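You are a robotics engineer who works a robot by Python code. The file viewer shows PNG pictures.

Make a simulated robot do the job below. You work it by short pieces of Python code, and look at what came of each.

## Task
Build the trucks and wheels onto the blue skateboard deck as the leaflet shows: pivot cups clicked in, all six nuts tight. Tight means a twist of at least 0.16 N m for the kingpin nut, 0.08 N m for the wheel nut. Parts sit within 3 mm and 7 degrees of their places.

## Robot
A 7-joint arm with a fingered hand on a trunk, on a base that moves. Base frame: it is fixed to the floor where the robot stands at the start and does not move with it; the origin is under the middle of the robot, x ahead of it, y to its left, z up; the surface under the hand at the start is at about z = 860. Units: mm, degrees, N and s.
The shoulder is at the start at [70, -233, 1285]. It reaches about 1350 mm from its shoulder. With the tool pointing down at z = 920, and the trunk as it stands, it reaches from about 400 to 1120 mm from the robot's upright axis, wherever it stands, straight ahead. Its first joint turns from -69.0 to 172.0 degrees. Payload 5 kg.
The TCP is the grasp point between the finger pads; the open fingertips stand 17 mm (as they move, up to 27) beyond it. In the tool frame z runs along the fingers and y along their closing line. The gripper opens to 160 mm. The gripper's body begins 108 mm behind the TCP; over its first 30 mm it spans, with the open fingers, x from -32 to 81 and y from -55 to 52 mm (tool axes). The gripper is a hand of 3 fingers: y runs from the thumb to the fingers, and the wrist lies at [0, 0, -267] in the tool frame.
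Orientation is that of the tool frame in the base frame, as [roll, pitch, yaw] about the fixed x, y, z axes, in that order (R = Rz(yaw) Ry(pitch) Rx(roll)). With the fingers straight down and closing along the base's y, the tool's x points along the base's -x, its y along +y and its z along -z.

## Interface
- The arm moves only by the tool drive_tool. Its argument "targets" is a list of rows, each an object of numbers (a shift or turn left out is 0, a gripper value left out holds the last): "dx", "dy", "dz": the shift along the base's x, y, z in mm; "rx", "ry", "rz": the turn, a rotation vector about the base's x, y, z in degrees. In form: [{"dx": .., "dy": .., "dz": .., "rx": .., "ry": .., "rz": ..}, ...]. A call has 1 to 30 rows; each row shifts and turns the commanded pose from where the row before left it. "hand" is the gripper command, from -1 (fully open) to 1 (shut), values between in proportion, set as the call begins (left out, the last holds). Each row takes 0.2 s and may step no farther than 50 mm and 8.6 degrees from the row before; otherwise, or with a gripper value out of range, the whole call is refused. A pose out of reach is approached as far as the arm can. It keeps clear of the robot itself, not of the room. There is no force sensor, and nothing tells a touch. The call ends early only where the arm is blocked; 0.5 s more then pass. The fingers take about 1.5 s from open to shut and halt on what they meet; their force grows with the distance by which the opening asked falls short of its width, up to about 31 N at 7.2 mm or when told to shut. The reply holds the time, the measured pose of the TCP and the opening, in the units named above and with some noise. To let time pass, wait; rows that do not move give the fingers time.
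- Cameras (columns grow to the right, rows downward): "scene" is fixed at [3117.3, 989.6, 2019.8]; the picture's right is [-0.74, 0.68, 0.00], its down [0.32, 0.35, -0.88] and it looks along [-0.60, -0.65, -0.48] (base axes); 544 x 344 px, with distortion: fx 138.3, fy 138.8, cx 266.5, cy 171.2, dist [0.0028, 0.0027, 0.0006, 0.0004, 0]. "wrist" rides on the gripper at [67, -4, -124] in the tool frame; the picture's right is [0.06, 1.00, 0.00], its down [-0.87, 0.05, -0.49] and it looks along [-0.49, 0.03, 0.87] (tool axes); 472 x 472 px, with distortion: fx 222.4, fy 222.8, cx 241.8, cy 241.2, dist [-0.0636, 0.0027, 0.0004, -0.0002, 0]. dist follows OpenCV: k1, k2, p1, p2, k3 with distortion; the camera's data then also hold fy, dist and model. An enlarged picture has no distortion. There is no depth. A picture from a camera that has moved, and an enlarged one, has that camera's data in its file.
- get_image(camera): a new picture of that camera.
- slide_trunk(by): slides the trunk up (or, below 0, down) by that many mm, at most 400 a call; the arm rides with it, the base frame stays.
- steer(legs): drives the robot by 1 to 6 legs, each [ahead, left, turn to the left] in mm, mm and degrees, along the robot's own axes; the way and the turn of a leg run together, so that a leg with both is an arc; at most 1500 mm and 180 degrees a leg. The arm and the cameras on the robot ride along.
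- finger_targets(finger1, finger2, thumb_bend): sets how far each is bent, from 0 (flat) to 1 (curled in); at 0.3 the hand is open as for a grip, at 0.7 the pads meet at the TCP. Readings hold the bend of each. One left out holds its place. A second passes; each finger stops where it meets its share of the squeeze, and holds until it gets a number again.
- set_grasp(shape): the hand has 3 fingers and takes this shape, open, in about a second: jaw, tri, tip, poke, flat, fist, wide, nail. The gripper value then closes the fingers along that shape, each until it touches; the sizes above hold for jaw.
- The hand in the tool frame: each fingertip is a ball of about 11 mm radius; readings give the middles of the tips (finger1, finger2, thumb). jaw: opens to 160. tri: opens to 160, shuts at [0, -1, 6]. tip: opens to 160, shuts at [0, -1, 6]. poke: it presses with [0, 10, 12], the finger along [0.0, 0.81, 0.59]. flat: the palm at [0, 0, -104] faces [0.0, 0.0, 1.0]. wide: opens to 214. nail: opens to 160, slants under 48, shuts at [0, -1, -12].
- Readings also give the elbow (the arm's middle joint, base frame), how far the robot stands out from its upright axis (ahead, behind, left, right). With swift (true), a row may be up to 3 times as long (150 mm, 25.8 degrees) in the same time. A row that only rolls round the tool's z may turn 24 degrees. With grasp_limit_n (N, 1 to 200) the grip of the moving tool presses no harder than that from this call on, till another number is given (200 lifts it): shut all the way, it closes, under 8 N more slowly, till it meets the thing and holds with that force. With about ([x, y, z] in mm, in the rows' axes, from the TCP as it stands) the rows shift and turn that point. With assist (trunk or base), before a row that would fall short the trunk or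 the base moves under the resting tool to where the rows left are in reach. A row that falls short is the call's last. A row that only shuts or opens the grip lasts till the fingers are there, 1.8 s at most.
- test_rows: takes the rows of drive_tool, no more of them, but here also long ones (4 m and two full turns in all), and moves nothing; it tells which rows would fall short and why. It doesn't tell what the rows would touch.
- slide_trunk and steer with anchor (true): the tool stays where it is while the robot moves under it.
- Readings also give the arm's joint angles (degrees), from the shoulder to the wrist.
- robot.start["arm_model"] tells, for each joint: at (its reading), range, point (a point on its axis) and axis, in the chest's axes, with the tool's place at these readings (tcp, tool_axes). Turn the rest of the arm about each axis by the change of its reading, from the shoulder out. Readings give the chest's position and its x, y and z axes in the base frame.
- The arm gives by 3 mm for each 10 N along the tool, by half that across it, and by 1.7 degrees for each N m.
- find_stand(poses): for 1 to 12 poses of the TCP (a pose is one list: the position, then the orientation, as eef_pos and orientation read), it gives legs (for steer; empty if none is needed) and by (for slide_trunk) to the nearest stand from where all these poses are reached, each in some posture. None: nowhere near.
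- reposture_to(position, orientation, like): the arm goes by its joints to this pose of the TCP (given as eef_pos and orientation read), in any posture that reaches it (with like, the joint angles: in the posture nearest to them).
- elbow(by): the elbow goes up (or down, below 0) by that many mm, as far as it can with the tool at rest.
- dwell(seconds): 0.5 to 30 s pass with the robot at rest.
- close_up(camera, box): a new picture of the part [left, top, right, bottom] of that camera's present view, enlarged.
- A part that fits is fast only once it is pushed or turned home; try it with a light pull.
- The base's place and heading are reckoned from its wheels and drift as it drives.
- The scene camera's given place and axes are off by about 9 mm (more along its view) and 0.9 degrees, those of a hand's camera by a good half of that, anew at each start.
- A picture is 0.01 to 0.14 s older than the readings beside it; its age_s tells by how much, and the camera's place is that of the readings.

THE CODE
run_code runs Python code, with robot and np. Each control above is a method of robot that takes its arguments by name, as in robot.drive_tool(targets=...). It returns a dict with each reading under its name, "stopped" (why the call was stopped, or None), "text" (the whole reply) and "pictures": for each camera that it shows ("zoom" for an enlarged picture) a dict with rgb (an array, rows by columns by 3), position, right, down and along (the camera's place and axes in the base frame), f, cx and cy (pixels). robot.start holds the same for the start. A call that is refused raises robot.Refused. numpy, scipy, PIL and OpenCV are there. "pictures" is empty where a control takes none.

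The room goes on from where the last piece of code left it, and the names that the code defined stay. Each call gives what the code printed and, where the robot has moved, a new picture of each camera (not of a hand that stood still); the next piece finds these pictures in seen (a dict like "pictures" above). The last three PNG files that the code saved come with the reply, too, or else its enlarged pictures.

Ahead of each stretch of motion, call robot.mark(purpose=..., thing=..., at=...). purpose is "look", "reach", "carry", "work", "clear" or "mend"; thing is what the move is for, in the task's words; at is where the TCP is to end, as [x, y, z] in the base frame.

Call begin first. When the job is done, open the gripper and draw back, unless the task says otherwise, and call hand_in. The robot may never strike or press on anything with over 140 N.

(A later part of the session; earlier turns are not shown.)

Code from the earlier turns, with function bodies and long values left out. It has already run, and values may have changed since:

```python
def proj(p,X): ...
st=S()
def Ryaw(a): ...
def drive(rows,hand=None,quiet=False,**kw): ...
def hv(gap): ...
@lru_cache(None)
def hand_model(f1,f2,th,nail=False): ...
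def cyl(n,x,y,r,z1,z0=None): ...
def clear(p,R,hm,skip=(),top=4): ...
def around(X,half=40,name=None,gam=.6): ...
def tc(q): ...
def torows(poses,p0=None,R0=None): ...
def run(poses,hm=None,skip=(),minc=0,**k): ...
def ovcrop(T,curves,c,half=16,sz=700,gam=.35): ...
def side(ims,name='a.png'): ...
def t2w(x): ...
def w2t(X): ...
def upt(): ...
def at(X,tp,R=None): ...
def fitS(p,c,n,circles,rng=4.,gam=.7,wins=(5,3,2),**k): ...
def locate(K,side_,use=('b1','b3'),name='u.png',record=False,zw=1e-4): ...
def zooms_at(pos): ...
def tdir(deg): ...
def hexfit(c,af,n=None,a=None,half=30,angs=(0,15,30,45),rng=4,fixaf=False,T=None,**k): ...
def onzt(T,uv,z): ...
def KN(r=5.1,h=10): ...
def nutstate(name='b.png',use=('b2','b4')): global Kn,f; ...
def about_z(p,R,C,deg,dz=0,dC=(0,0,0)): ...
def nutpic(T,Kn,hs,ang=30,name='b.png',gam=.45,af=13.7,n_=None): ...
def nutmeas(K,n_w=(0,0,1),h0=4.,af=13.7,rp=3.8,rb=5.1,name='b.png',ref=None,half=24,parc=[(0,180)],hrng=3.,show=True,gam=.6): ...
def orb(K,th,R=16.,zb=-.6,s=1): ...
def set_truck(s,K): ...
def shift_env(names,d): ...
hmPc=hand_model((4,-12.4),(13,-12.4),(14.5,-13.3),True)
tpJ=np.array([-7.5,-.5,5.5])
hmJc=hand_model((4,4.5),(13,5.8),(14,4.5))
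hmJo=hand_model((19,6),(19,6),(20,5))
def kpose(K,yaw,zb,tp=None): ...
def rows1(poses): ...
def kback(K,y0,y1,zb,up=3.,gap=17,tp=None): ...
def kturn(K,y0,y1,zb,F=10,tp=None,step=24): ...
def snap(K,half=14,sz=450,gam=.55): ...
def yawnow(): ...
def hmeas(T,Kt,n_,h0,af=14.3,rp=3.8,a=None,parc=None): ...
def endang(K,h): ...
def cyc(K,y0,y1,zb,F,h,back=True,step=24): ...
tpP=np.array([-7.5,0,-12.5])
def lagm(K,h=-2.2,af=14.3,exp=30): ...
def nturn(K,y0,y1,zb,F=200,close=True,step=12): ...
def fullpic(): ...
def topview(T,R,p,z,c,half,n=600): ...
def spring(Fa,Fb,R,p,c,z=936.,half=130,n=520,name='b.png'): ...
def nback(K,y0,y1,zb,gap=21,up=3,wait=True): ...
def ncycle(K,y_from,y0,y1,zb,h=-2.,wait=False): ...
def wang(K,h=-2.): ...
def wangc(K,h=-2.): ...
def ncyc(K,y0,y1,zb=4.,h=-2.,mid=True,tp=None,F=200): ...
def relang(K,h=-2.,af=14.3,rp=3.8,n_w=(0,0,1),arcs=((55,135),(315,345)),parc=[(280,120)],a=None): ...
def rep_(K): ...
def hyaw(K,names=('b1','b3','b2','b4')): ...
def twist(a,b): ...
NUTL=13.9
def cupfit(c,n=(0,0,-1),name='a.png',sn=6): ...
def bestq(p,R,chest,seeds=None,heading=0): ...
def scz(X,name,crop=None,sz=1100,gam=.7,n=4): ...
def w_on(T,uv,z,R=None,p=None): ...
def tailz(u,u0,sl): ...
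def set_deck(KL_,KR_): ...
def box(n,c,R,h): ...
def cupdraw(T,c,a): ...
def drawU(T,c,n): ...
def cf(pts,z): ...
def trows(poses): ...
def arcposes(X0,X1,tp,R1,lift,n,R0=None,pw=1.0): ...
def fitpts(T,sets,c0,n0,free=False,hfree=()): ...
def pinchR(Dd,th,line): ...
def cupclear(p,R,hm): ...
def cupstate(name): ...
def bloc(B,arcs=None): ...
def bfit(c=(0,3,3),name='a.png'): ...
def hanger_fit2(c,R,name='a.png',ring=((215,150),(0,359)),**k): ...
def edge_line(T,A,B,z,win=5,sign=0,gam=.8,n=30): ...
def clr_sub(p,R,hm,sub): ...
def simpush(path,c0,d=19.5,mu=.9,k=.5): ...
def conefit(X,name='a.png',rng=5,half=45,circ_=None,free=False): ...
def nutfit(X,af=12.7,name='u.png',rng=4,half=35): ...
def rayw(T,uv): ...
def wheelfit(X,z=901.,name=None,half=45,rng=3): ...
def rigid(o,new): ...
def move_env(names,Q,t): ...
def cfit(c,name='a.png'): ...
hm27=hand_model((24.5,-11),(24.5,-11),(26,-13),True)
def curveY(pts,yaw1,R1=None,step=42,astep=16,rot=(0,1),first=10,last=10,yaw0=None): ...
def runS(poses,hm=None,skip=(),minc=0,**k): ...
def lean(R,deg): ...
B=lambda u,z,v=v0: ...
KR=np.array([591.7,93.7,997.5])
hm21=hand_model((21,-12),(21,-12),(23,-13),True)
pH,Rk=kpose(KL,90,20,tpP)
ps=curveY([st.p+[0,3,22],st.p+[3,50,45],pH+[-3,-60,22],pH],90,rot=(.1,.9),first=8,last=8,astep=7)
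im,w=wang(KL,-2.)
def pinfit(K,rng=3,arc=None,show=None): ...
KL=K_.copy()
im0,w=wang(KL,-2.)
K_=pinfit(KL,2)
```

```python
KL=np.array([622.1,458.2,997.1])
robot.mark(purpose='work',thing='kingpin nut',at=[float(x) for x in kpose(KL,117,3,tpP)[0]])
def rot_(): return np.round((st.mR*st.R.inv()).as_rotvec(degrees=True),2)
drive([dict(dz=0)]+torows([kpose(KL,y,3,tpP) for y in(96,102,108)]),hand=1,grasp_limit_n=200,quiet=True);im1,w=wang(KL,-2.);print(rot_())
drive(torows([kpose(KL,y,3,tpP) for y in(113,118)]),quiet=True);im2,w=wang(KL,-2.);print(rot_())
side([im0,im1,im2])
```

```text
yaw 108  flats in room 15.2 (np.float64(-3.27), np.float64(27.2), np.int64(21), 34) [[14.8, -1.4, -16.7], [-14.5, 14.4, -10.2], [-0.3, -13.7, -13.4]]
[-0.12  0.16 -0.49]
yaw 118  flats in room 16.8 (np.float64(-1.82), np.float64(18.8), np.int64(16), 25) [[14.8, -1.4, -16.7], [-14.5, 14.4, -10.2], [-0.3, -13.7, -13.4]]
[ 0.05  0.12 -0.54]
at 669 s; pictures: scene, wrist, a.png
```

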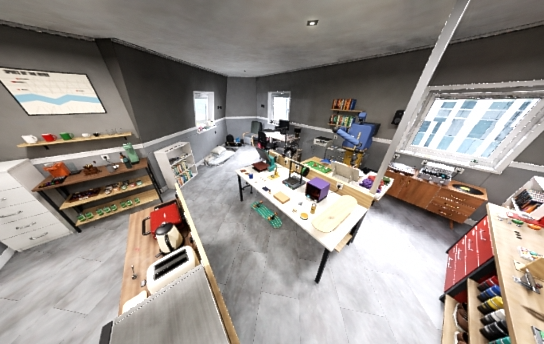

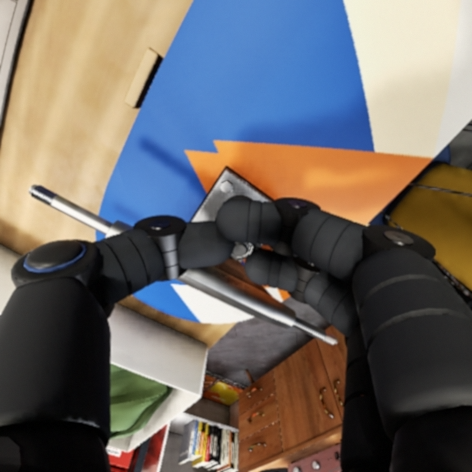

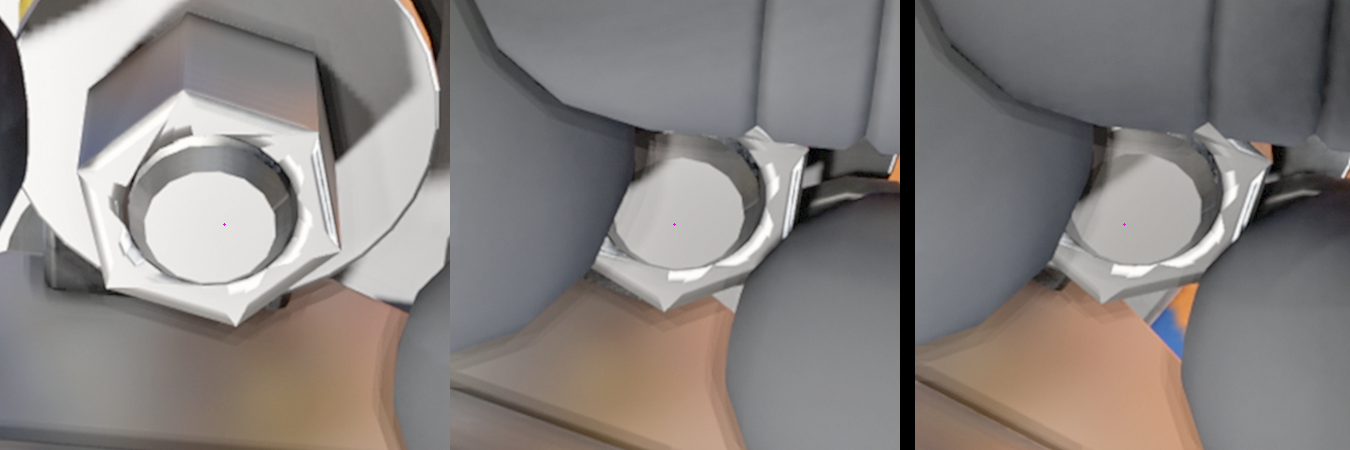

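```python
def kposeL(K,yaw,zb,ln,tp=None):
    R_=lean(Ryaw(yaw),ln);return (at(K+[0,0,zb],tpP if tp is None else tp,R_),R_)
for ln in(0,-6,-10,-14):
    print(ln,[(y,clear(*kposeL(KL,y,3.5,ln),hmPc,['kingL','stackL'],1)[0][0]) for y in(118,124,130,136,142,150,160)])
for ln in(0,6,10,14):
    print(ln,[(y,clear(*kposeL(KL,y,3.5,ln),hmPc,['kingL','stackL'],1)[0][0]) for y in(74,68,62,56,50,44)])
```

```text
0 [(118, 1.9), (124, -0.6), (130, -2.9), (136, -4.3), (142, -4.8), (150, -5.3), (160, -6.2)]
-6 [(118, 5.6), (124, 3.1), (130, 1.2), (136, 0.0), (142, -0.7), (150, -2.0), (160, -3.1)]
-10 [(118, 7.9), (124, 5.7), (130, 4.0), (136, 2.8), (142, 1.5), (150, 0.1), (160, -1.2)]
-14 [(118, 10.2), (124, 8.1), (130, 6.4), (136, 4.8), (142, 3.5), (150, 2.1), (160, 0.7)]
0 [(74, 2.3), (68, -0.2), (62, -2.4), (56, -4.3), (50, -5.2), (44, -5.9)]
6 [(74, 3.5), (68, 2.0), (62, 0.4), (56, -1.0), (50, -2.2), (44, -3.1)]
10 [(74, 4.0), (68, 2.9), (62, 1.6), (56, 0.4), (50, -0.6), (44, -1.5)]
14 [(74, 4.4), (68, 3.4), (62, 2.5), (56, 1.5), (50, 0.6), (44, -0.1)]
at 669 s; pictures: none, as the robot has not moved
```

```python
tpN=np.array([-7.5,0,-3.])
drive(torows([kposeL(KL,y,-6.3,ln,tpN) for y,ln in((122,-2.5),(126,-5))]),quiet=True);im1,w=wang(KL,-2.);print(rot_())
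side([im2,im1])
```

```text
yaw 126  flats in room 17.5 (np.float64(-2.79), np.float64(11.5), np.int64(15), 9) [[15.4, -1.7, -16.9], [-14.5, 14.4, -10.2], [-0.6, -13.7, -11.8]]
[-0.38  0.03 -0.6 ]
at 670 s; pictures: scene, wrist, a.png
```

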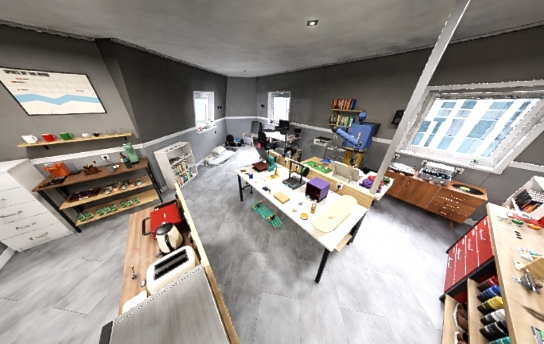

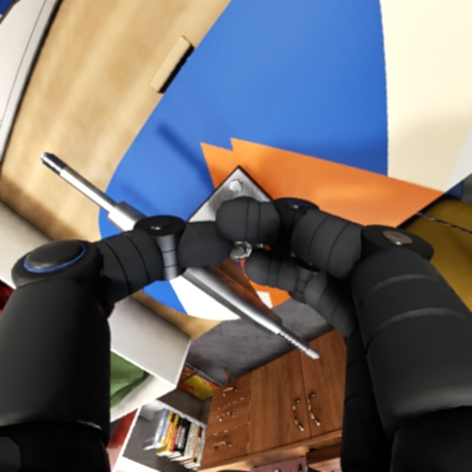

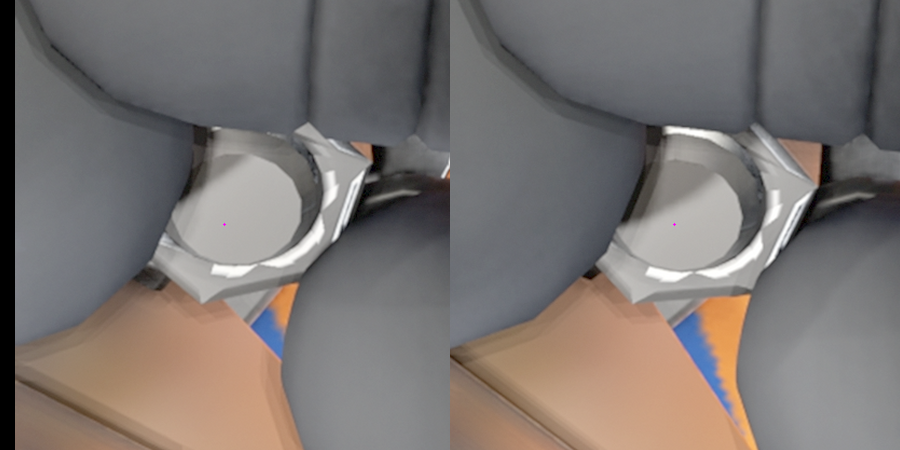

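```python
drive(torows([kposeL(KL,y,-6.3,ln,tpN) for y,ln in((131,-7),(136,-8.5))]),quiet=True);im1,w=wang(KL,-2.);print(rot_())
drive(torows([kposeL(KL,y,-6.3,ln,tpN) for y,ln in((141,-9.5),(146,-10.5))]),quiet=True);im2,w=wang(KL,-2.);print(rot_())
side([im1,im2])
```

```text
yaw 136  flats in room 28.4 (np.float64(-1.69), np.float64(12.4), np.int64(17), 12) [[14.3, -1.9, -15.4], [-15.0, 14.8, -11.3], [-0.6, -13.7, -11.8]]
[-0.09  0.28 -0.55]
yaw 146  flats in room 36.5 (np.float64(-1.93), np.float64(10.5), np.int64(14), 32) [[14.3, -1.9, -15.4], [-15.0, 14.8, -11.3], [0.3, -15.2, -11.4]]
[ 0.12  0.19 -0.47]
at 672 s; pictures: scene, wrist, a.png
```

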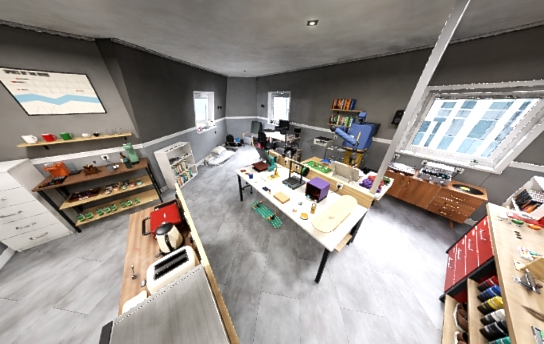

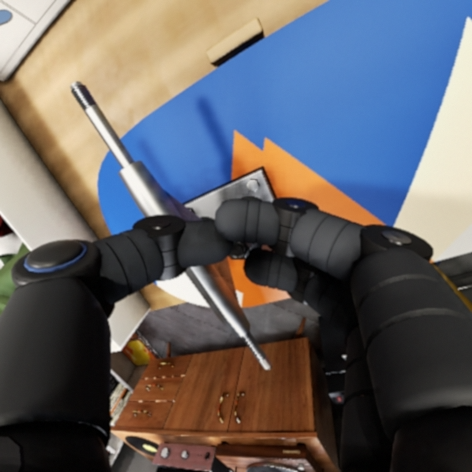

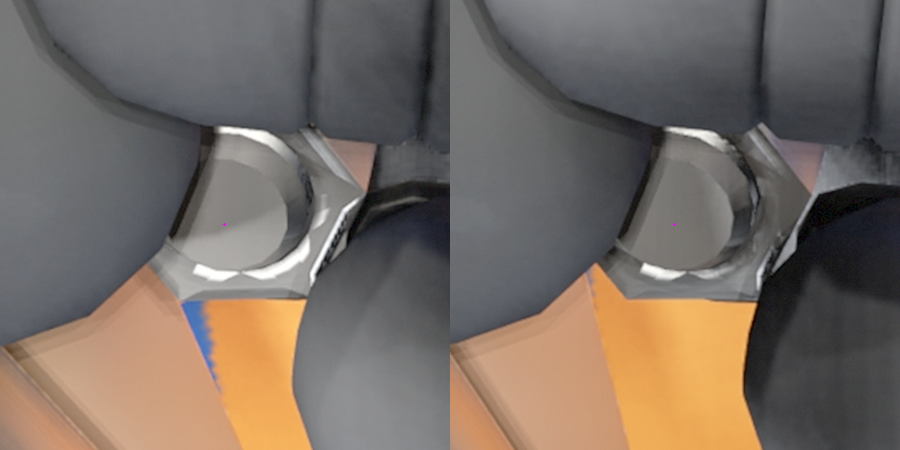

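```python
def lnL(y): return -float(np.interp(y,[108,118,126,136,146,152],[0,2,5,8.5,10.5,12]))
def nloose(y0,y1,F=200):
    yc=yawnow()%360
    ys=np.linspace(yc,y0,int(np.ceil(abs(yc-y0)/16))+1)[1:]
    drive([dict(dz=0)]+rows1([kposeL(KL,y,-6.3+(2.5 if i<len(ys)-1 else 0),lnL(y),tpN) for i,y in enumerate(ys)]),hand=hv(21),swift=True,quiet=True);im0,w=wang(KL,-2.);print(rot_())
    ys=np.linspace(y0,y1,int(np.ceil(abs(y1-y0)/7.5))+1)[1:]
    drive([dict(dz=0)]+torows([kposeL(KL,y,-6.3,lnL(y),tpN) for y in ys]),hand=1,grasp_limit_n=F,quiet=True);im1,w=wang(KL,-2.);print(rot_(),st.last['clock'])
    return [im0,im1]
side(nloose(84,146))
```

```text
yaw 84  flats in room 36.4 (np.float64(-1.65), np.float64(12.4), np.int64(39), 72) [[15.6, 20.6, -12.6], [-14.4, 21.2, -12.1], [-0.5, -22.9, -12.8]]
[-0.27  0.16 -0.35]
yaw 146  flats in room 56.0 (np.float64(-0.16), np.float64(30.0), np.int64(14), 11) [[15.2, -0.8, -16.7], [-14.9, 14.4, -10.9], [0.1, -14.2, -10.9]]
[-0.26 -0.05 -0.09] 677.6
at 678 s; pictures: scene, wrist, a.png
```

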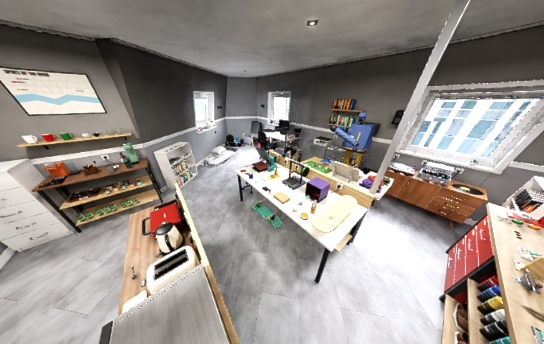

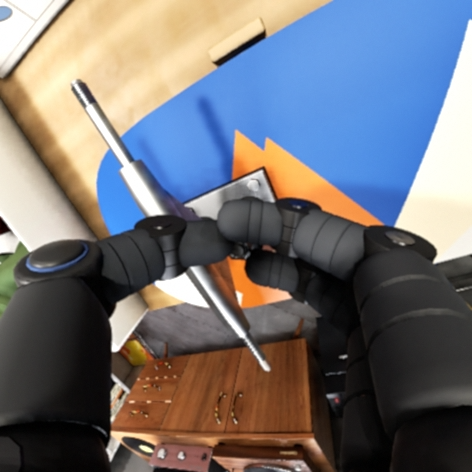

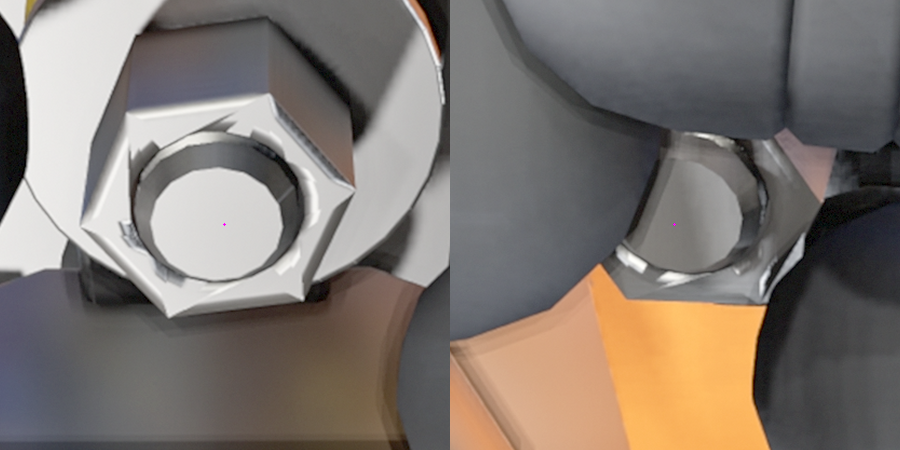

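```python
drive([dict(dz=0)],hand=hv(21),quiet=True)
ps=curveY([st.p+[0,-1,14],kpose(KL,100,26,tpJ)[0]],100,rot=(.25,1),astep=14,first=8,last=12,yaw0=146)
runS(ps,hm21,['kingL','stackL'],minc=-.5)
r=robot.set_grasp(shape='jaw');st.last=r
p0=st.p.copy()
runS([kpose(KL,y,z,tpJ) for y,z in((97,26),(92,25.5),(85,25),(77,24),(69,22),(62,19),(58,16))],hand=hv(17));print(st.last['fingertips'])
```

```text
clear [(2.5, 'hbodyL', 'th2', 0), (3.3, 'hmidL', 'th2', 0), (7.3, 'haxleL', 'th2', 0)] 5
t 680.6 cmd [ 622.91  450.73 1028.6 ] meas-cmd [0.12 0.96 0.04] rot [-0.29  0.28 -0.63] gap 20.8 q [103, 0, -109, 102, -69, 9, 1] 
t 683.4 cmd [ 617.7  452.1 1018.6] meas-cmd [ 1.28  0.08 -0.29] rot [ 0.08  0.31 -0.21] gap 49.9 q [102, 1, -108, 102, -70, 8, 43] 
[[14.7, 29.0, 6.5], [-15.2, 29.3, 7.1], [-0.1, -44.1, 5.0]]
at 684 s; pictures: scene, wrist
```

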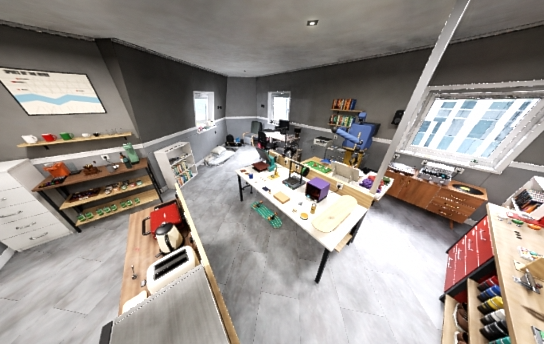

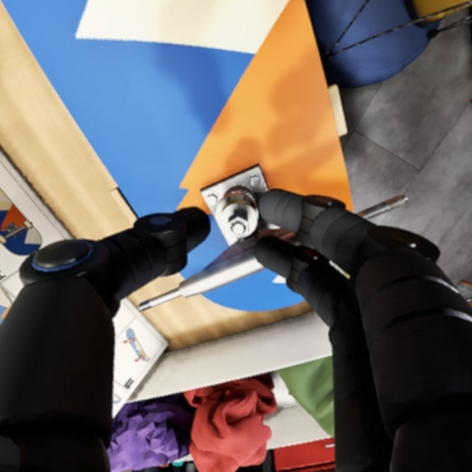

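```python
for y in(54,57,60,150,154,157): print(y,clear(*kpose(KL,y,.8),hmJo,['kingL','stackL'],1),clear(*kpose(KL,y,.8),hmJc,['kingL','stackL'],1))
run([kpose(KL,57,z) for z in(9,4,.8)]);print(st.last['fingertips'])
im0,w=wang(KL,-1.6);K_=pinfit(KL,2)
assert st.last['fingertips'][2][1]>-22
kturn(KL,57,155,.9)
kback(KL,155,57,1.0);im1,w=wang(KL,-1.4);K_=pinfit(KL,2)
side([im0,im1])
```

```text
54 [(-4.4, 'hbodyL', 'f22')] [(-1.6, 'hbodyL', 'f22')]
57 [(-3.7, 'hbodyL', 'f22')] [(-1.1, 'hbodyL', 'f22')]
60 [(-2.9, 'hbodyL', 'f22')] [(-0.6, 'hbodyL', 'f22')]
150 [(-3.6, 'hbodyL', 'th2')] [(0.3, 'hbodyL', 'th2')]
154 [(-4.4, 'hbodyL', 'th2')] [(-0.5, 'hbodyL', 'th2')]
157 [(-5.0, 'hbodyL', 'th2')] [(-1.0, 'hbodyL', 'th2')]
t 685.0 cmd [ 617.6   452.18 1003.4 ] meas-cmd [ 0.94 -0.23  1.54] rot [ 0.27  0.41 -0.15] gap 16.4 q [101, 1, -108, 102, -70, 7, 44] 
[[15.0, 19.0, 6.1], [-15.2, 17.0, 6.5], [0.4, -20.2, 5.1]]
yaw 57  flats in room 34.3 (np.float64(-1.86), np.float64(37.3), np.int64(39), 71) [[15.0, 19.0, 6.1], [-15.2, 17.0, 6.5], [0.4, -20.2, 5.1]]
pin [622.39 459.03 997.1 ] 0.26
t 686.9 [[15.1, 7.4, 5.3], [-15.3, 12.2, 5.4], [0.3, -8.2, 1.6]] [-0.4  0.3  2.3] [-0.33  0.19 -0.2 ] 
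yaw 57  flats in room 15.6 (np.float64(-1.75), np.float64(18.6), np.int64(34), 71) [[15.8, 19.4, 6.2], [-14.4, 19.2, 7.4], [-0.8, -20.4, 5.0]]
pin [622.03 458.98 997.1 ] 0.46
at 689 s; pictures: scene, wrist, a.png
```

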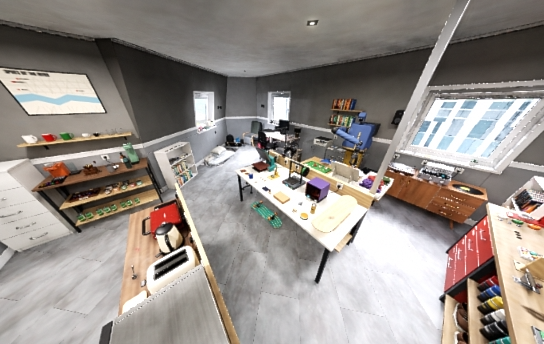

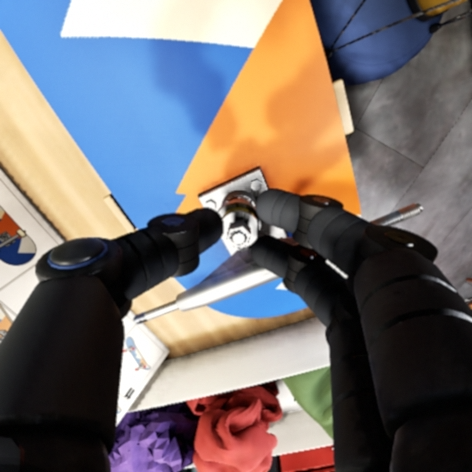

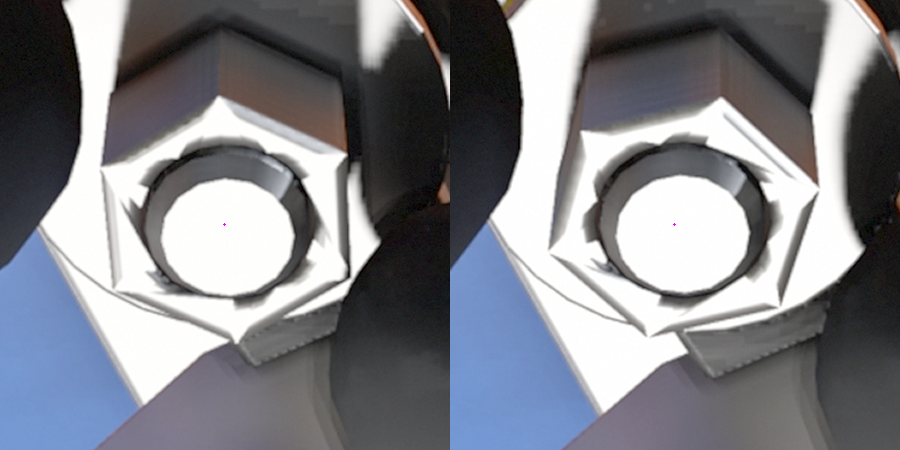

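```python
KL=np.array([622.2,458.6,997.1])
def cyc(K,y0,y1,zb,F,h,n=1,dz=0.,show=True,gap=17):
    out=[]
    for i in range(n):
        yc=yawnow()%360;yc+=360*round((y0-yc)/360)
        kturn(K,yc,y1,zb+dz*i,F=F)
        kback(K,y1,y0,zb+dz*(i+1),gap=gap)
    im,w=wang(K,h);return im,w
im0,w=cyc(KL,60,148,.3,7,-1.5);im1,w=cyc(KL,60,148,.5,7,-1.3);side([im0,im1])
```

```text
t 690.7 [[14.9, 6.8, 5.0], [-14.9, 11.8, 5.2], [0.4, -8.5, 2.5]] [1.2 0.6 1.9] [-0.16  0.24  0.06] 
yaw 60  flats in room 29.4 (np.float64(-1.51), np.float64(29.4), np.int64(39), 71) [[15.1, 18.9, 6.1], [-15.1, 18.6, 6.0], [0.1, -20.2, 5.5]]
t 694.8 [[15.5, 7.3, 3.5], [-15.7, 10.9, 5.5], [0.3, -10.2, 2.0]] [0.6 0.4 0.4] [-0.38  0.18 -0.35] 
yaw 60  flats in room 46.7 (np.float64(-1.32), np.float64(46.7), np.int64(44), 72) [[15.3, 17.5, 6.0], [-15.2, 17.7, 6.5], [-0.4, -20.8, 4.0]]
at 697 s; pictures: scene, wrist, a.png
```

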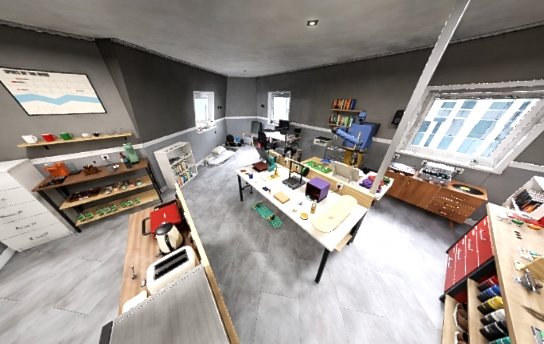

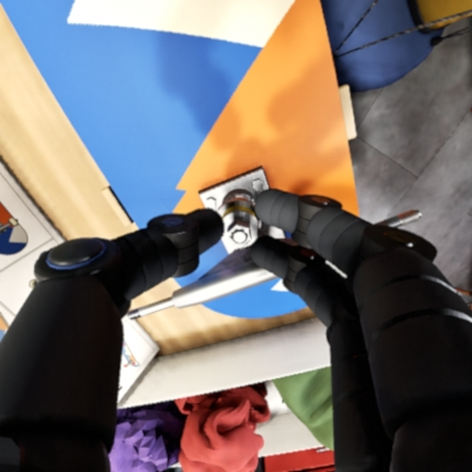

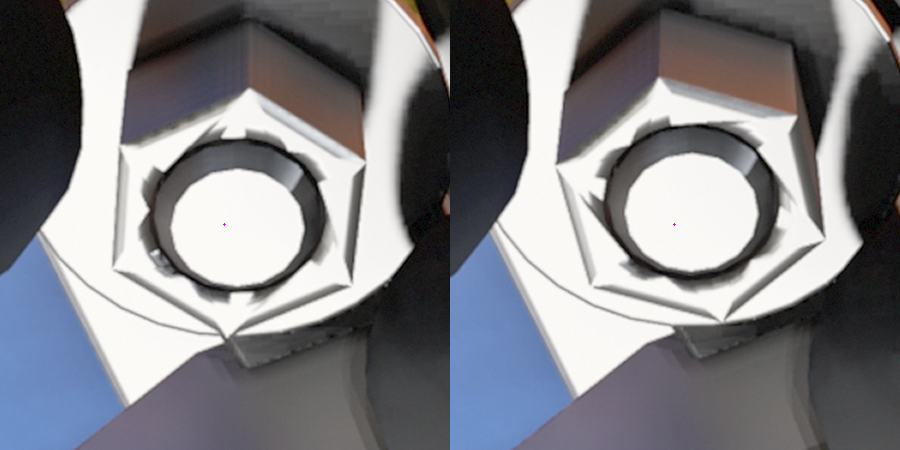

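```python
kturn(KL,60,152,.4,F=7);imc,T=snap(KL,16,600,.6);K_=pinfit(KL,3,arc=[(0,140)])
kback(KL,152,58,.5);im1,w=wang(KL,-1.1);side([imc,im1.resize((600,600))])
```

```text
t 698.9 [[15.3, 5.8, 5.5], [-14.8, 13.8, 6.5], [1.0, -11.0, 4.3]] [2.1 0.3 1. ] [-0.36  0.15 -0.42] 
pin [621.32 458.24 997.1 ] 0.26
yaw 58  flats in room 40.4 (np.float64(-1.14), np.float64(42.4), np.int64(35), 71) [[14.9, 19.1, 5.6], [-15.2, 18.4, 5.5], [0.8, -19.9, 5.3]]
at 702 s; pictures: scene, wrist, a.png
```

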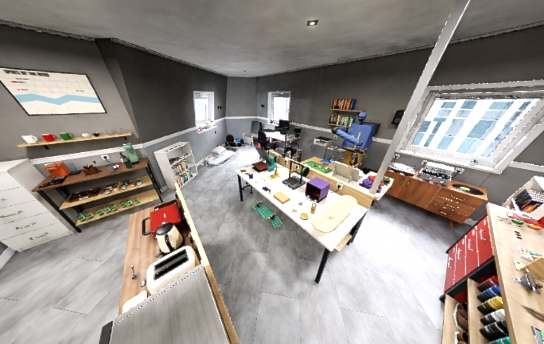

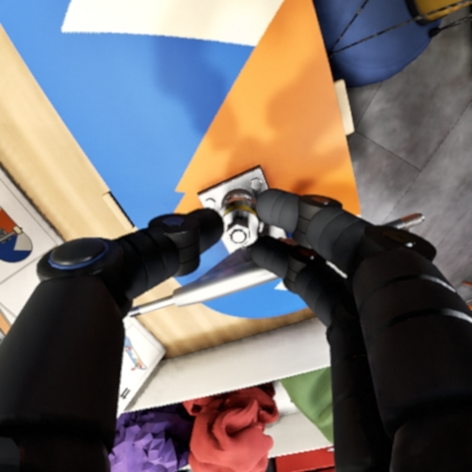

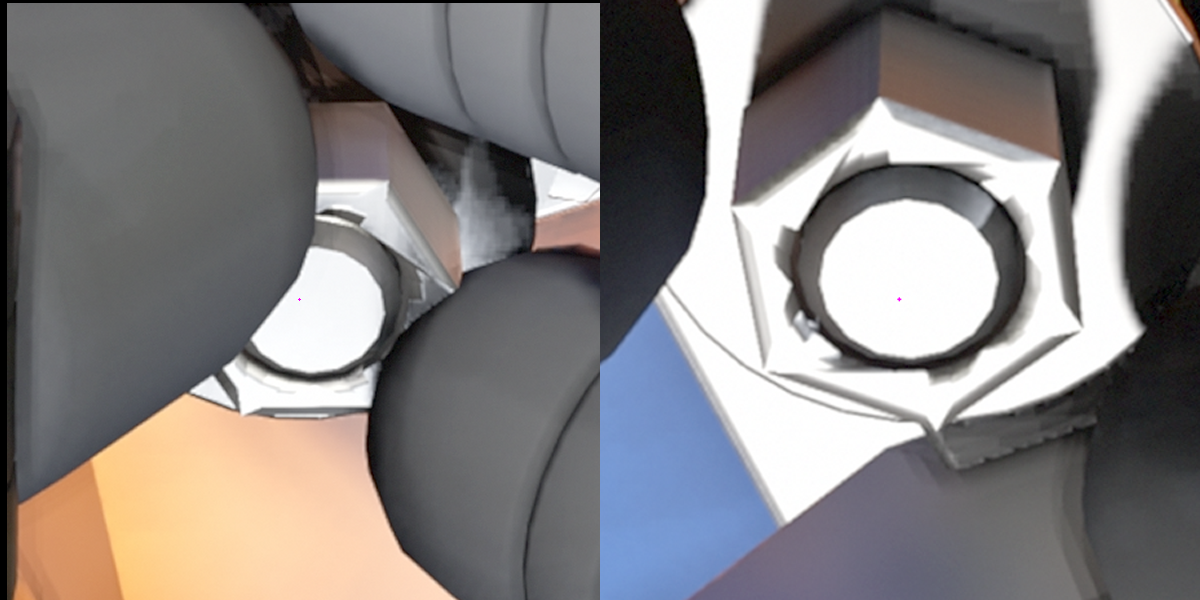

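```python
KL=np.array([622.0,458.2,997.1])
im1,w=cyc(KL,58,152,.3,7,0,n=5,dz=.05);K_=pinfit(KL,2);side([im1])
```

```text
t 703.7 [[15.7, 5.7, 4.6], [-15.0, 12.9, 7.5], [-0.3, -10.9, 3.0]] [0.9 0.4 1.5] [ 0.01  0.01 -0.18] 
t 708.2 [[15.9, 6.1, 3.9], [-15.0, 12.7, 6.2], [0.0, -10.0, 2.8]] [ 0.2 -0.7  1. ] [-0.48  0.07 -0.34] 
t 712.4 [[13.7, 6.3, 4.6], [-14.1, 11.2, 5.6], [0.4, -7.3, 2.5]] [0.9 1.3 2. ] [-0.32 -0.1   0.08] 
t 716.8 [[14.7, 7.1, 4.7], [-15.0, 11.9, 5.5], [0.4, -9.8, 3.1]] [0.4 1.6 1.7] [-0.37  0.06 -0.36] 
t 721.0 [[15.6, 5.7, 4.4], [-15.0, 12.0, 4.7], [0.1, -8.0, 3.7]] [0.6 0.4 2. ] [-0.44  0.06  0.07] 
yaw 58  flats in room 3.1 (np.float64(0.18), np.float64(5.1), np.int64(37), 72) [[15.2, 19.0, 5.7], [-15.2, 19.0, 5.7], [0.6, -20.3, 5.3]]
pin [620.04 458.74 997.1 ] 0.47
at 723 s; pictures: scene, wrist, a.png
```

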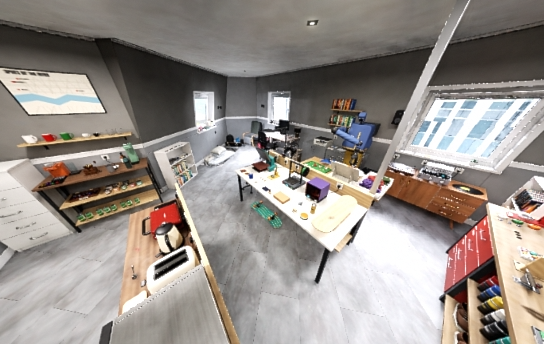

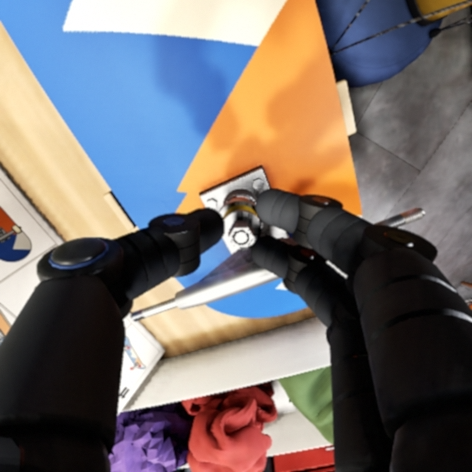

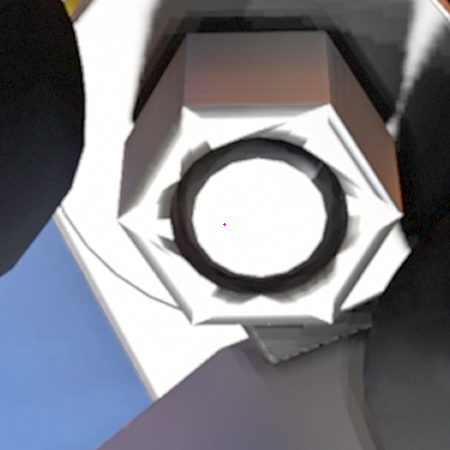

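```python
KL=np.array([620.6,458.6,997.1])
im1,w=cyc(KL,58,153,1.1,6,1.5,n=5,dz=.27);K_=pinfit(KL,3);side([im1])
```

```text
t 724.9 [[14.8, 7.2, 5.4], [-15.7, 11.9, 4.7], [0.1, -8.7, 3.5]] [ 0.6  1.  -0.1] [-0.25 -0.02  0.21] 
t 728.9 [[15.2, 6.6, 4.7], [-15.4, 12.0, 5.9], [0.3, -9.0, 3.6]] [1.5 2.4 0.7] [-0.47 -0.01 -0.07] 
t 734.5 [[14.6, 5.6, 5.6], [-14.8, 15.0, 6.0], [0.1, -13.1, 4.2]] [0.5 0.7 1.3] [-0.11 -0.09  0.11] 
t 738.5 [[14.9, 7.6, 3.6], [-15.7, 10.5, 5.2], [0.7, -10.0, 2.5]] [1.  0.4 0.4] [-0.55  0.12 -0.02] 
t 743.8 [[14.5, 7.5, 3.9], [-14.6, 15.1, 6.0], [-0.5, -14.8, 4.4]] [ 0.8  1.2 -0.6] [-0.32  0.16  0.13] 
yaw 58  flats in room 29.0 (np.float64(0.83), np.float64(31.0), np.int64(39), 71) [[15.0, 17.8, 5.9], [-14.4, 18.6, 6.5], [-0.1, -19.5, 5.6]]
pin [619.44 459.4  997.1 ] 0.23
at 746 s; pictures: scene, wrist, a.png
```

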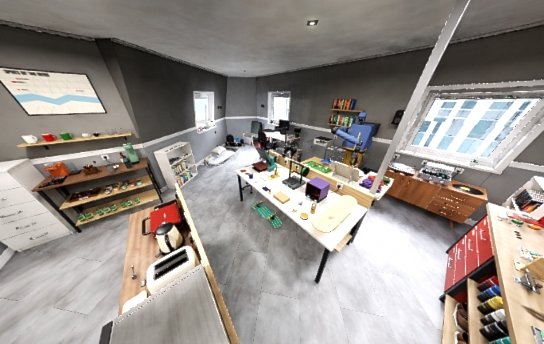

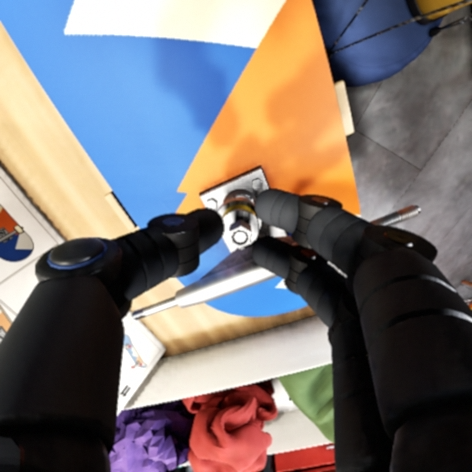

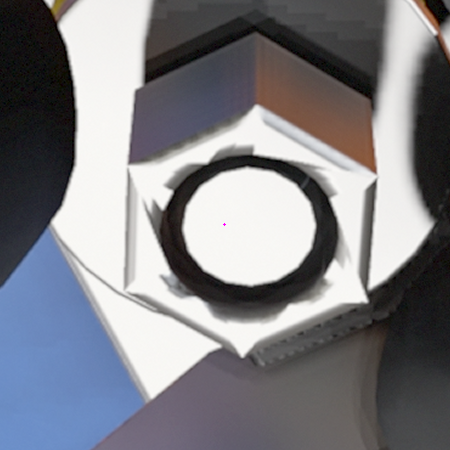

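```python
def quiet(f,*a,**k):
    import io,contextlib
    with contextlib.redirect_stdout(io.StringIO()): return f(*a,**k)
def nutstate(K,h):
    im,T=snap(K,13);m=hmeas(T,w2t(K),upt(),h);return im,m[0],(yawnow()+180+m[1])%60,m
def strokes(K,y0,y1,h,n,F=8,gap=19.5,off=.5,dh=.26,stop=None,zmin=.3,zmax=9):
    K=np.array(K,float);w0=None
    for i in range(n):
        yc=yawnow()%360;yc+=360*round((y0-yc)/360);zb=float(np.clip(h+off,zmin,zmax))
        r=quiet(kturn,K,yc,y1,zb,F=F);tips=np.round(np.array(r['fingertips'])[:,1]).astype(int).tolist();dz=(st.m-st.p)[2];rz=rot_()[2]
        if r['stopped']: print(r['stopped']);break
        kback(K,y1,y0,float(np.clip(h+dh+off,zmin,zmax)),gap=gap)
        try:
            K2=quiet(pinfit,K,2.5)
            if np.linalg.norm(K2-K)<3: K=K+.6*(K2-K)
            im,h2,w,m=nutstate(K2,h+dh)
        except Exception as e: print('fit failed',e);break
        print('t %.0f'%st.last['clock'],'tips',tips,'dz %.1f rz %.2f'%(dz,rz),'top',h2,'flats %.0f'%w,'' if w0 is None else 'd %.0f'%(((w-w0)*np.sign(y1-y0))%60),m[2:],np.round(K2[:2],1));w0=w
        if abs(h2-h-dh)<.8: h=.7*h2+.3*(h+dh)
        else: h=h+dh*.7
        if stop and stop(h): break
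    side([im]);return K,h
KL,hL=strokes([619.4,459.3,997.1],58,154,.85,5)
```

```text
t 751 tips [4, 14, -13] dz 0.1 rz 0.14 top 1.05 flats 30  (np.int64(38), 71) [619.9 458.9]
t 755 tips [5, 11, -12] dz 1.4 rz -0.10 top 1.19 flats 26 d 56 (np.int64(35), 71) [619.9 459.7]
t 760 tips [4, 11, -12] dz 2.0 rz 0.18 top 1.14 flats 60 d 33 (np.int64(27), 71) [619.8 459.5]
t 765 tips [6, 10, -10] dz 1.7 rz -0.13 top 1.6 flats 34 d 34 (np.int64(43), 72) [620.4 459.3]
t 769 tips [5, 14, -16] dz 1.0 rz -0.18 top 1.66 flats 23 d 49 (np.int64(37), 70) [620.7 459.2]
at 769 s; pictures: scene, wrist, a.png
```

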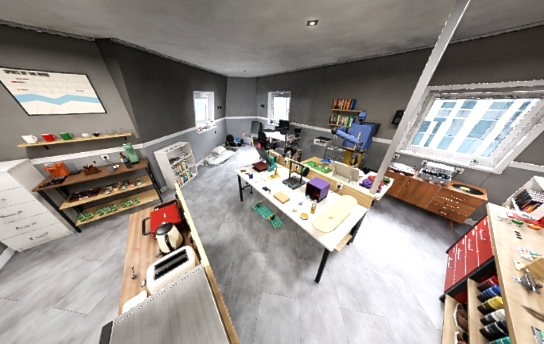

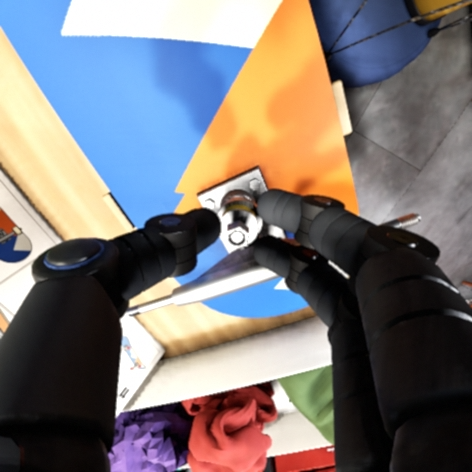

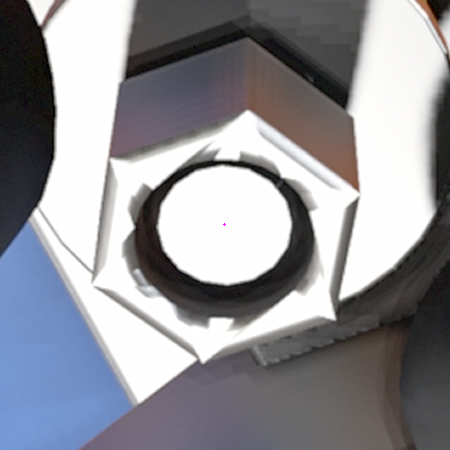

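```python
KL,hL=strokes(KL,54,160,1.66,8,F=10,gap=18.5,off=.8,dh=.24,stop=lambda h:h>4.0)
```

```text
t 774 tips [3, 14, -15] dz 1.0 rz -0.05 top 1.92 flats 30  (np.int64(42), 72) [620.4 458.4]
t 778 tips [3, 13, -14] dz -0.7 rz -0.16 top 2.1 flats 36 d 6 (np.int64(40), 70) [619.7 459.1]
t 783 tips [6, 11, -10] dz 1.5 rz 0.03 top 2.25 flats 32 d 56 (np.int64(41), 71) [619.4 459. ]
t 787 tips [4, 14, -13] dz 2.0 rz 0.09 top 2.56 flats 45 d 12 (np.int64(31), 62) [620. 459.]
t 792 tips [4, 13, -14] dz 0.8 rz -0.07 top 2.8 flats 31 d 46 (np.int64(42), 55) [619.4 459.3]
t 796 tips [4, 14, -14] dz -0.1 rz 0.06 top 2.99 flats 37 d 6 (np.int64(38), 56) [620.7 459. ]
t 801 tips [4, 14, -14] dz 0.4 rz -0.17 top 3.2 flats 41 d 4 (np.int64(38), 54) [619.6 459.2]
t 806 tips [4, 14, -15] dz 0.8 rz 0.00 top 3.53 flats 32 d 51 (np.int64(38), 52) [620.3 459. ]
at 806 s; pictures: scene, wrist, a.png
```

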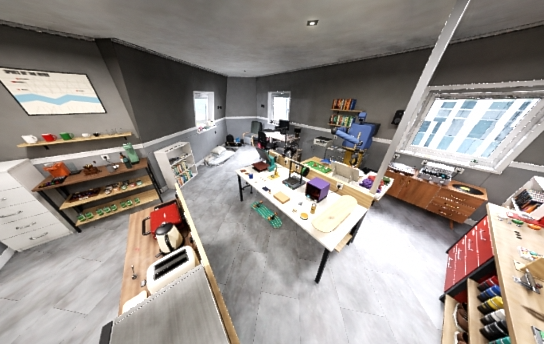

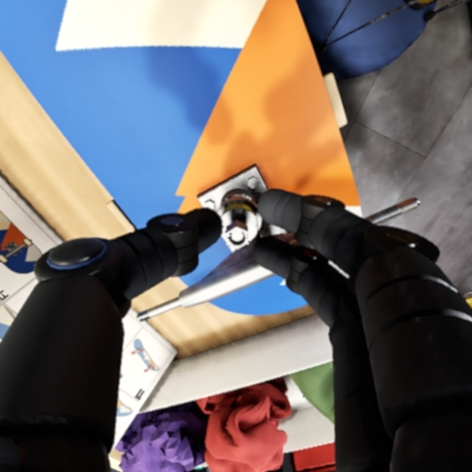

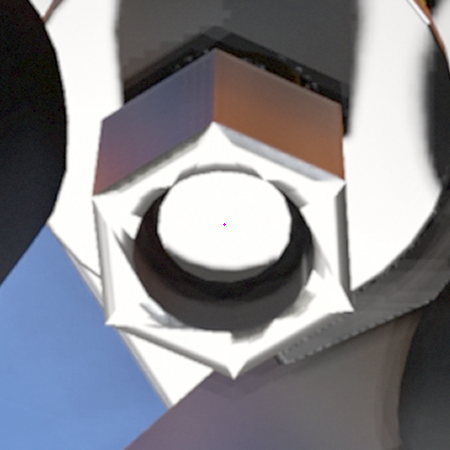

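```python
KL,hL=strokes(KL,54,160,3.53,5,F=9,gap=18.5,off=.3,dh=.23)
```

```text
t 811 tips [5, 13, -15] dz 0.2 rz -0.04 top 2.85 flats 41  (np.int64(31), 22) [619.  459.6]
t 815 tips [6, 14, -14] dz 0.4 rz -0.00 top 4.02 flats 44 d 3 (np.int64(35), 43) [619.8 459.5]
t 820 tips [5, 14, -14] dz 0.1 rz -0.06 top 2.85 flats 42 d 59 (np.int64(28), 19) [619.2 459.6]
t 825 tips [4, 14, -15] dz 1.1 rz -0.18 top 3.65 flats 40 d 58 (np.int64(48), 56) [619.1 459.5]
t 829 tips [4, 14, -14] dz 0.1 rz 0.09 top 3.74 flats 47 d 7 (np.int64(44), 43) [619.5 459.6]
at 829 s; pictures: scene, wrist, a.png
```

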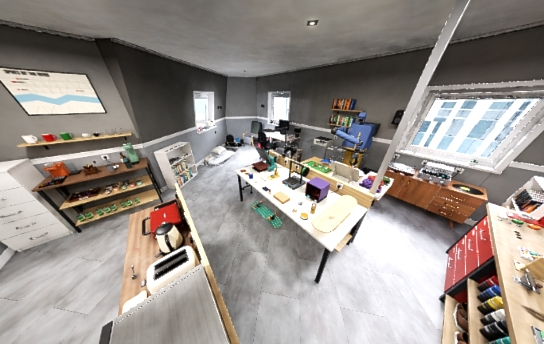

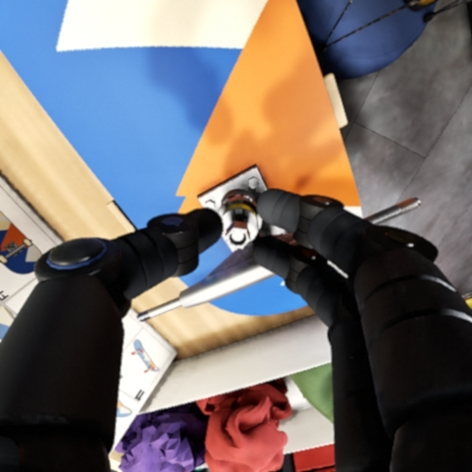

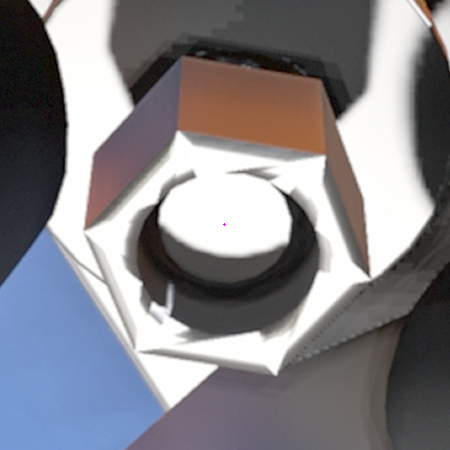

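```python
tpJ1=np.array([7.5,-.5,5.5])
print(clear(*kpose(KL,230,2.5,tpJ1),hmJo,['kingL','stackL'],2),KL)
robot.mark(purpose='reach',thing='kingpin nut',at=[float(x) for x in kpose(KL,230,2.5,tpJ1)[0]])
ys=[56,68,90,113,136,159,182,204,222,230,230];zs_=[11,19,21,21,21,21,21,20,16,9,2.8]
ps=[kpose(KL,y,z,tpJ+(tpJ1-tpJ)*np.clip((y-90)/114,0,1)) for y,z in zip(ys,zs_)]
runS(ps,hmJo,['kingL','stackL'],minc=-2.5)
K_=pinfit(KL,3,arc=[(0,180)]);im,h2,w,m=nutstate(K_,3.9);print(h2,w,m);side([im])
```

```text
[(5.6, 'hbodyL', 'th2'), (6.4, 'hmidL', 'th2')] [619.38 459.55 997.1 ]
clear [(-2.0, 'hbodyL', 'f22', 0), (-1.2, 'hmidL', 'f22', 0), (2.8, 'haxleL', 'f22', 0)] 11
t 832.0 cmd [ 614.94  453.48 1005.4 ] meas-cmd [ 0.63 -1.28  1.4 ] rot [-0.07 -0.1  -0.15] gap 17.9 q [117, -8, -127, 105, -45, 16, -120] 
pin [618.29 459.49 997.1 ] 0.26
5.04 47.099999999999994 (np.float64(5.04), np.float64(57.1), np.int64(51), 43)
at 832 s; pictures: scene, wrist, a.png
```

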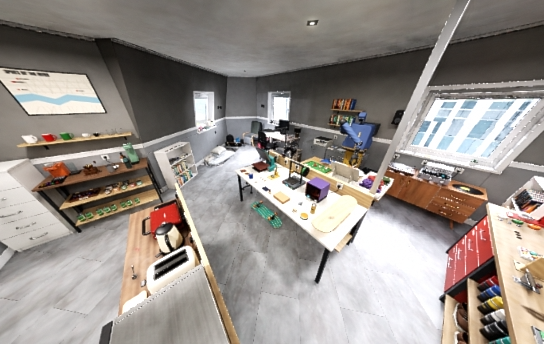

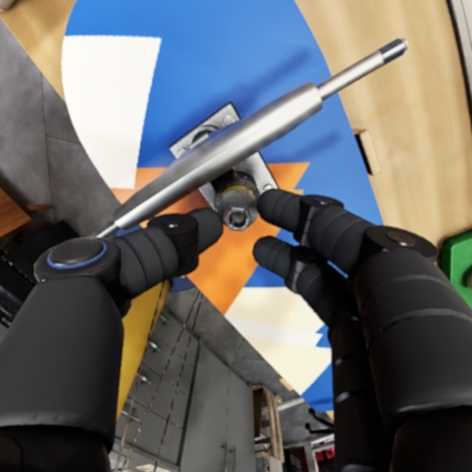

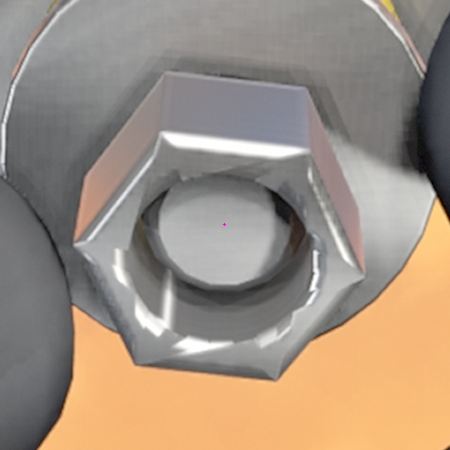

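```python
KL=np.array([618.6,459.5,997.1])
drive(torows([kpose(KL,230,2.3,tpJ1)]),quiet=True)
drive([dict(dz=0)],hand=hv(2),grasp_limit_n=2.5,quiet=True);print(st.last['fingertips'])
robot.mark(purpose='carry',thing='kingpin nut',at=[float(x) for x in KR+[0,0,8]])
run([kpose(KL,y,z,tpJ1) for y,z in((236,2.8),(240,5),(240,9),(240,15))]);print(st.last['fingertips'])
q=around(t2w([7.5,0,4]),35,'a.png',.7);T=tc(q)
```

```text
[[15.6, 14.7, 7.1], [-15.2, 8.9, 6.8], [0.9, -14.7, 4.8]]
t 834.7 cmd [ 615.28  452.75 1017.6 ] meas-cmd [-0.45 -1.36 -0.16] rot [ 0.06  0.01 -0.54] gap 5.8 q [116, -6, -125, 105, -47, 16, -130] 
[[15.6, 14.7, 7.1], [-14.8, 9.6, 6.3], [0.9, -14.7, 4.8]]
at 835 s; pictures: scene, wrist, a.png
```

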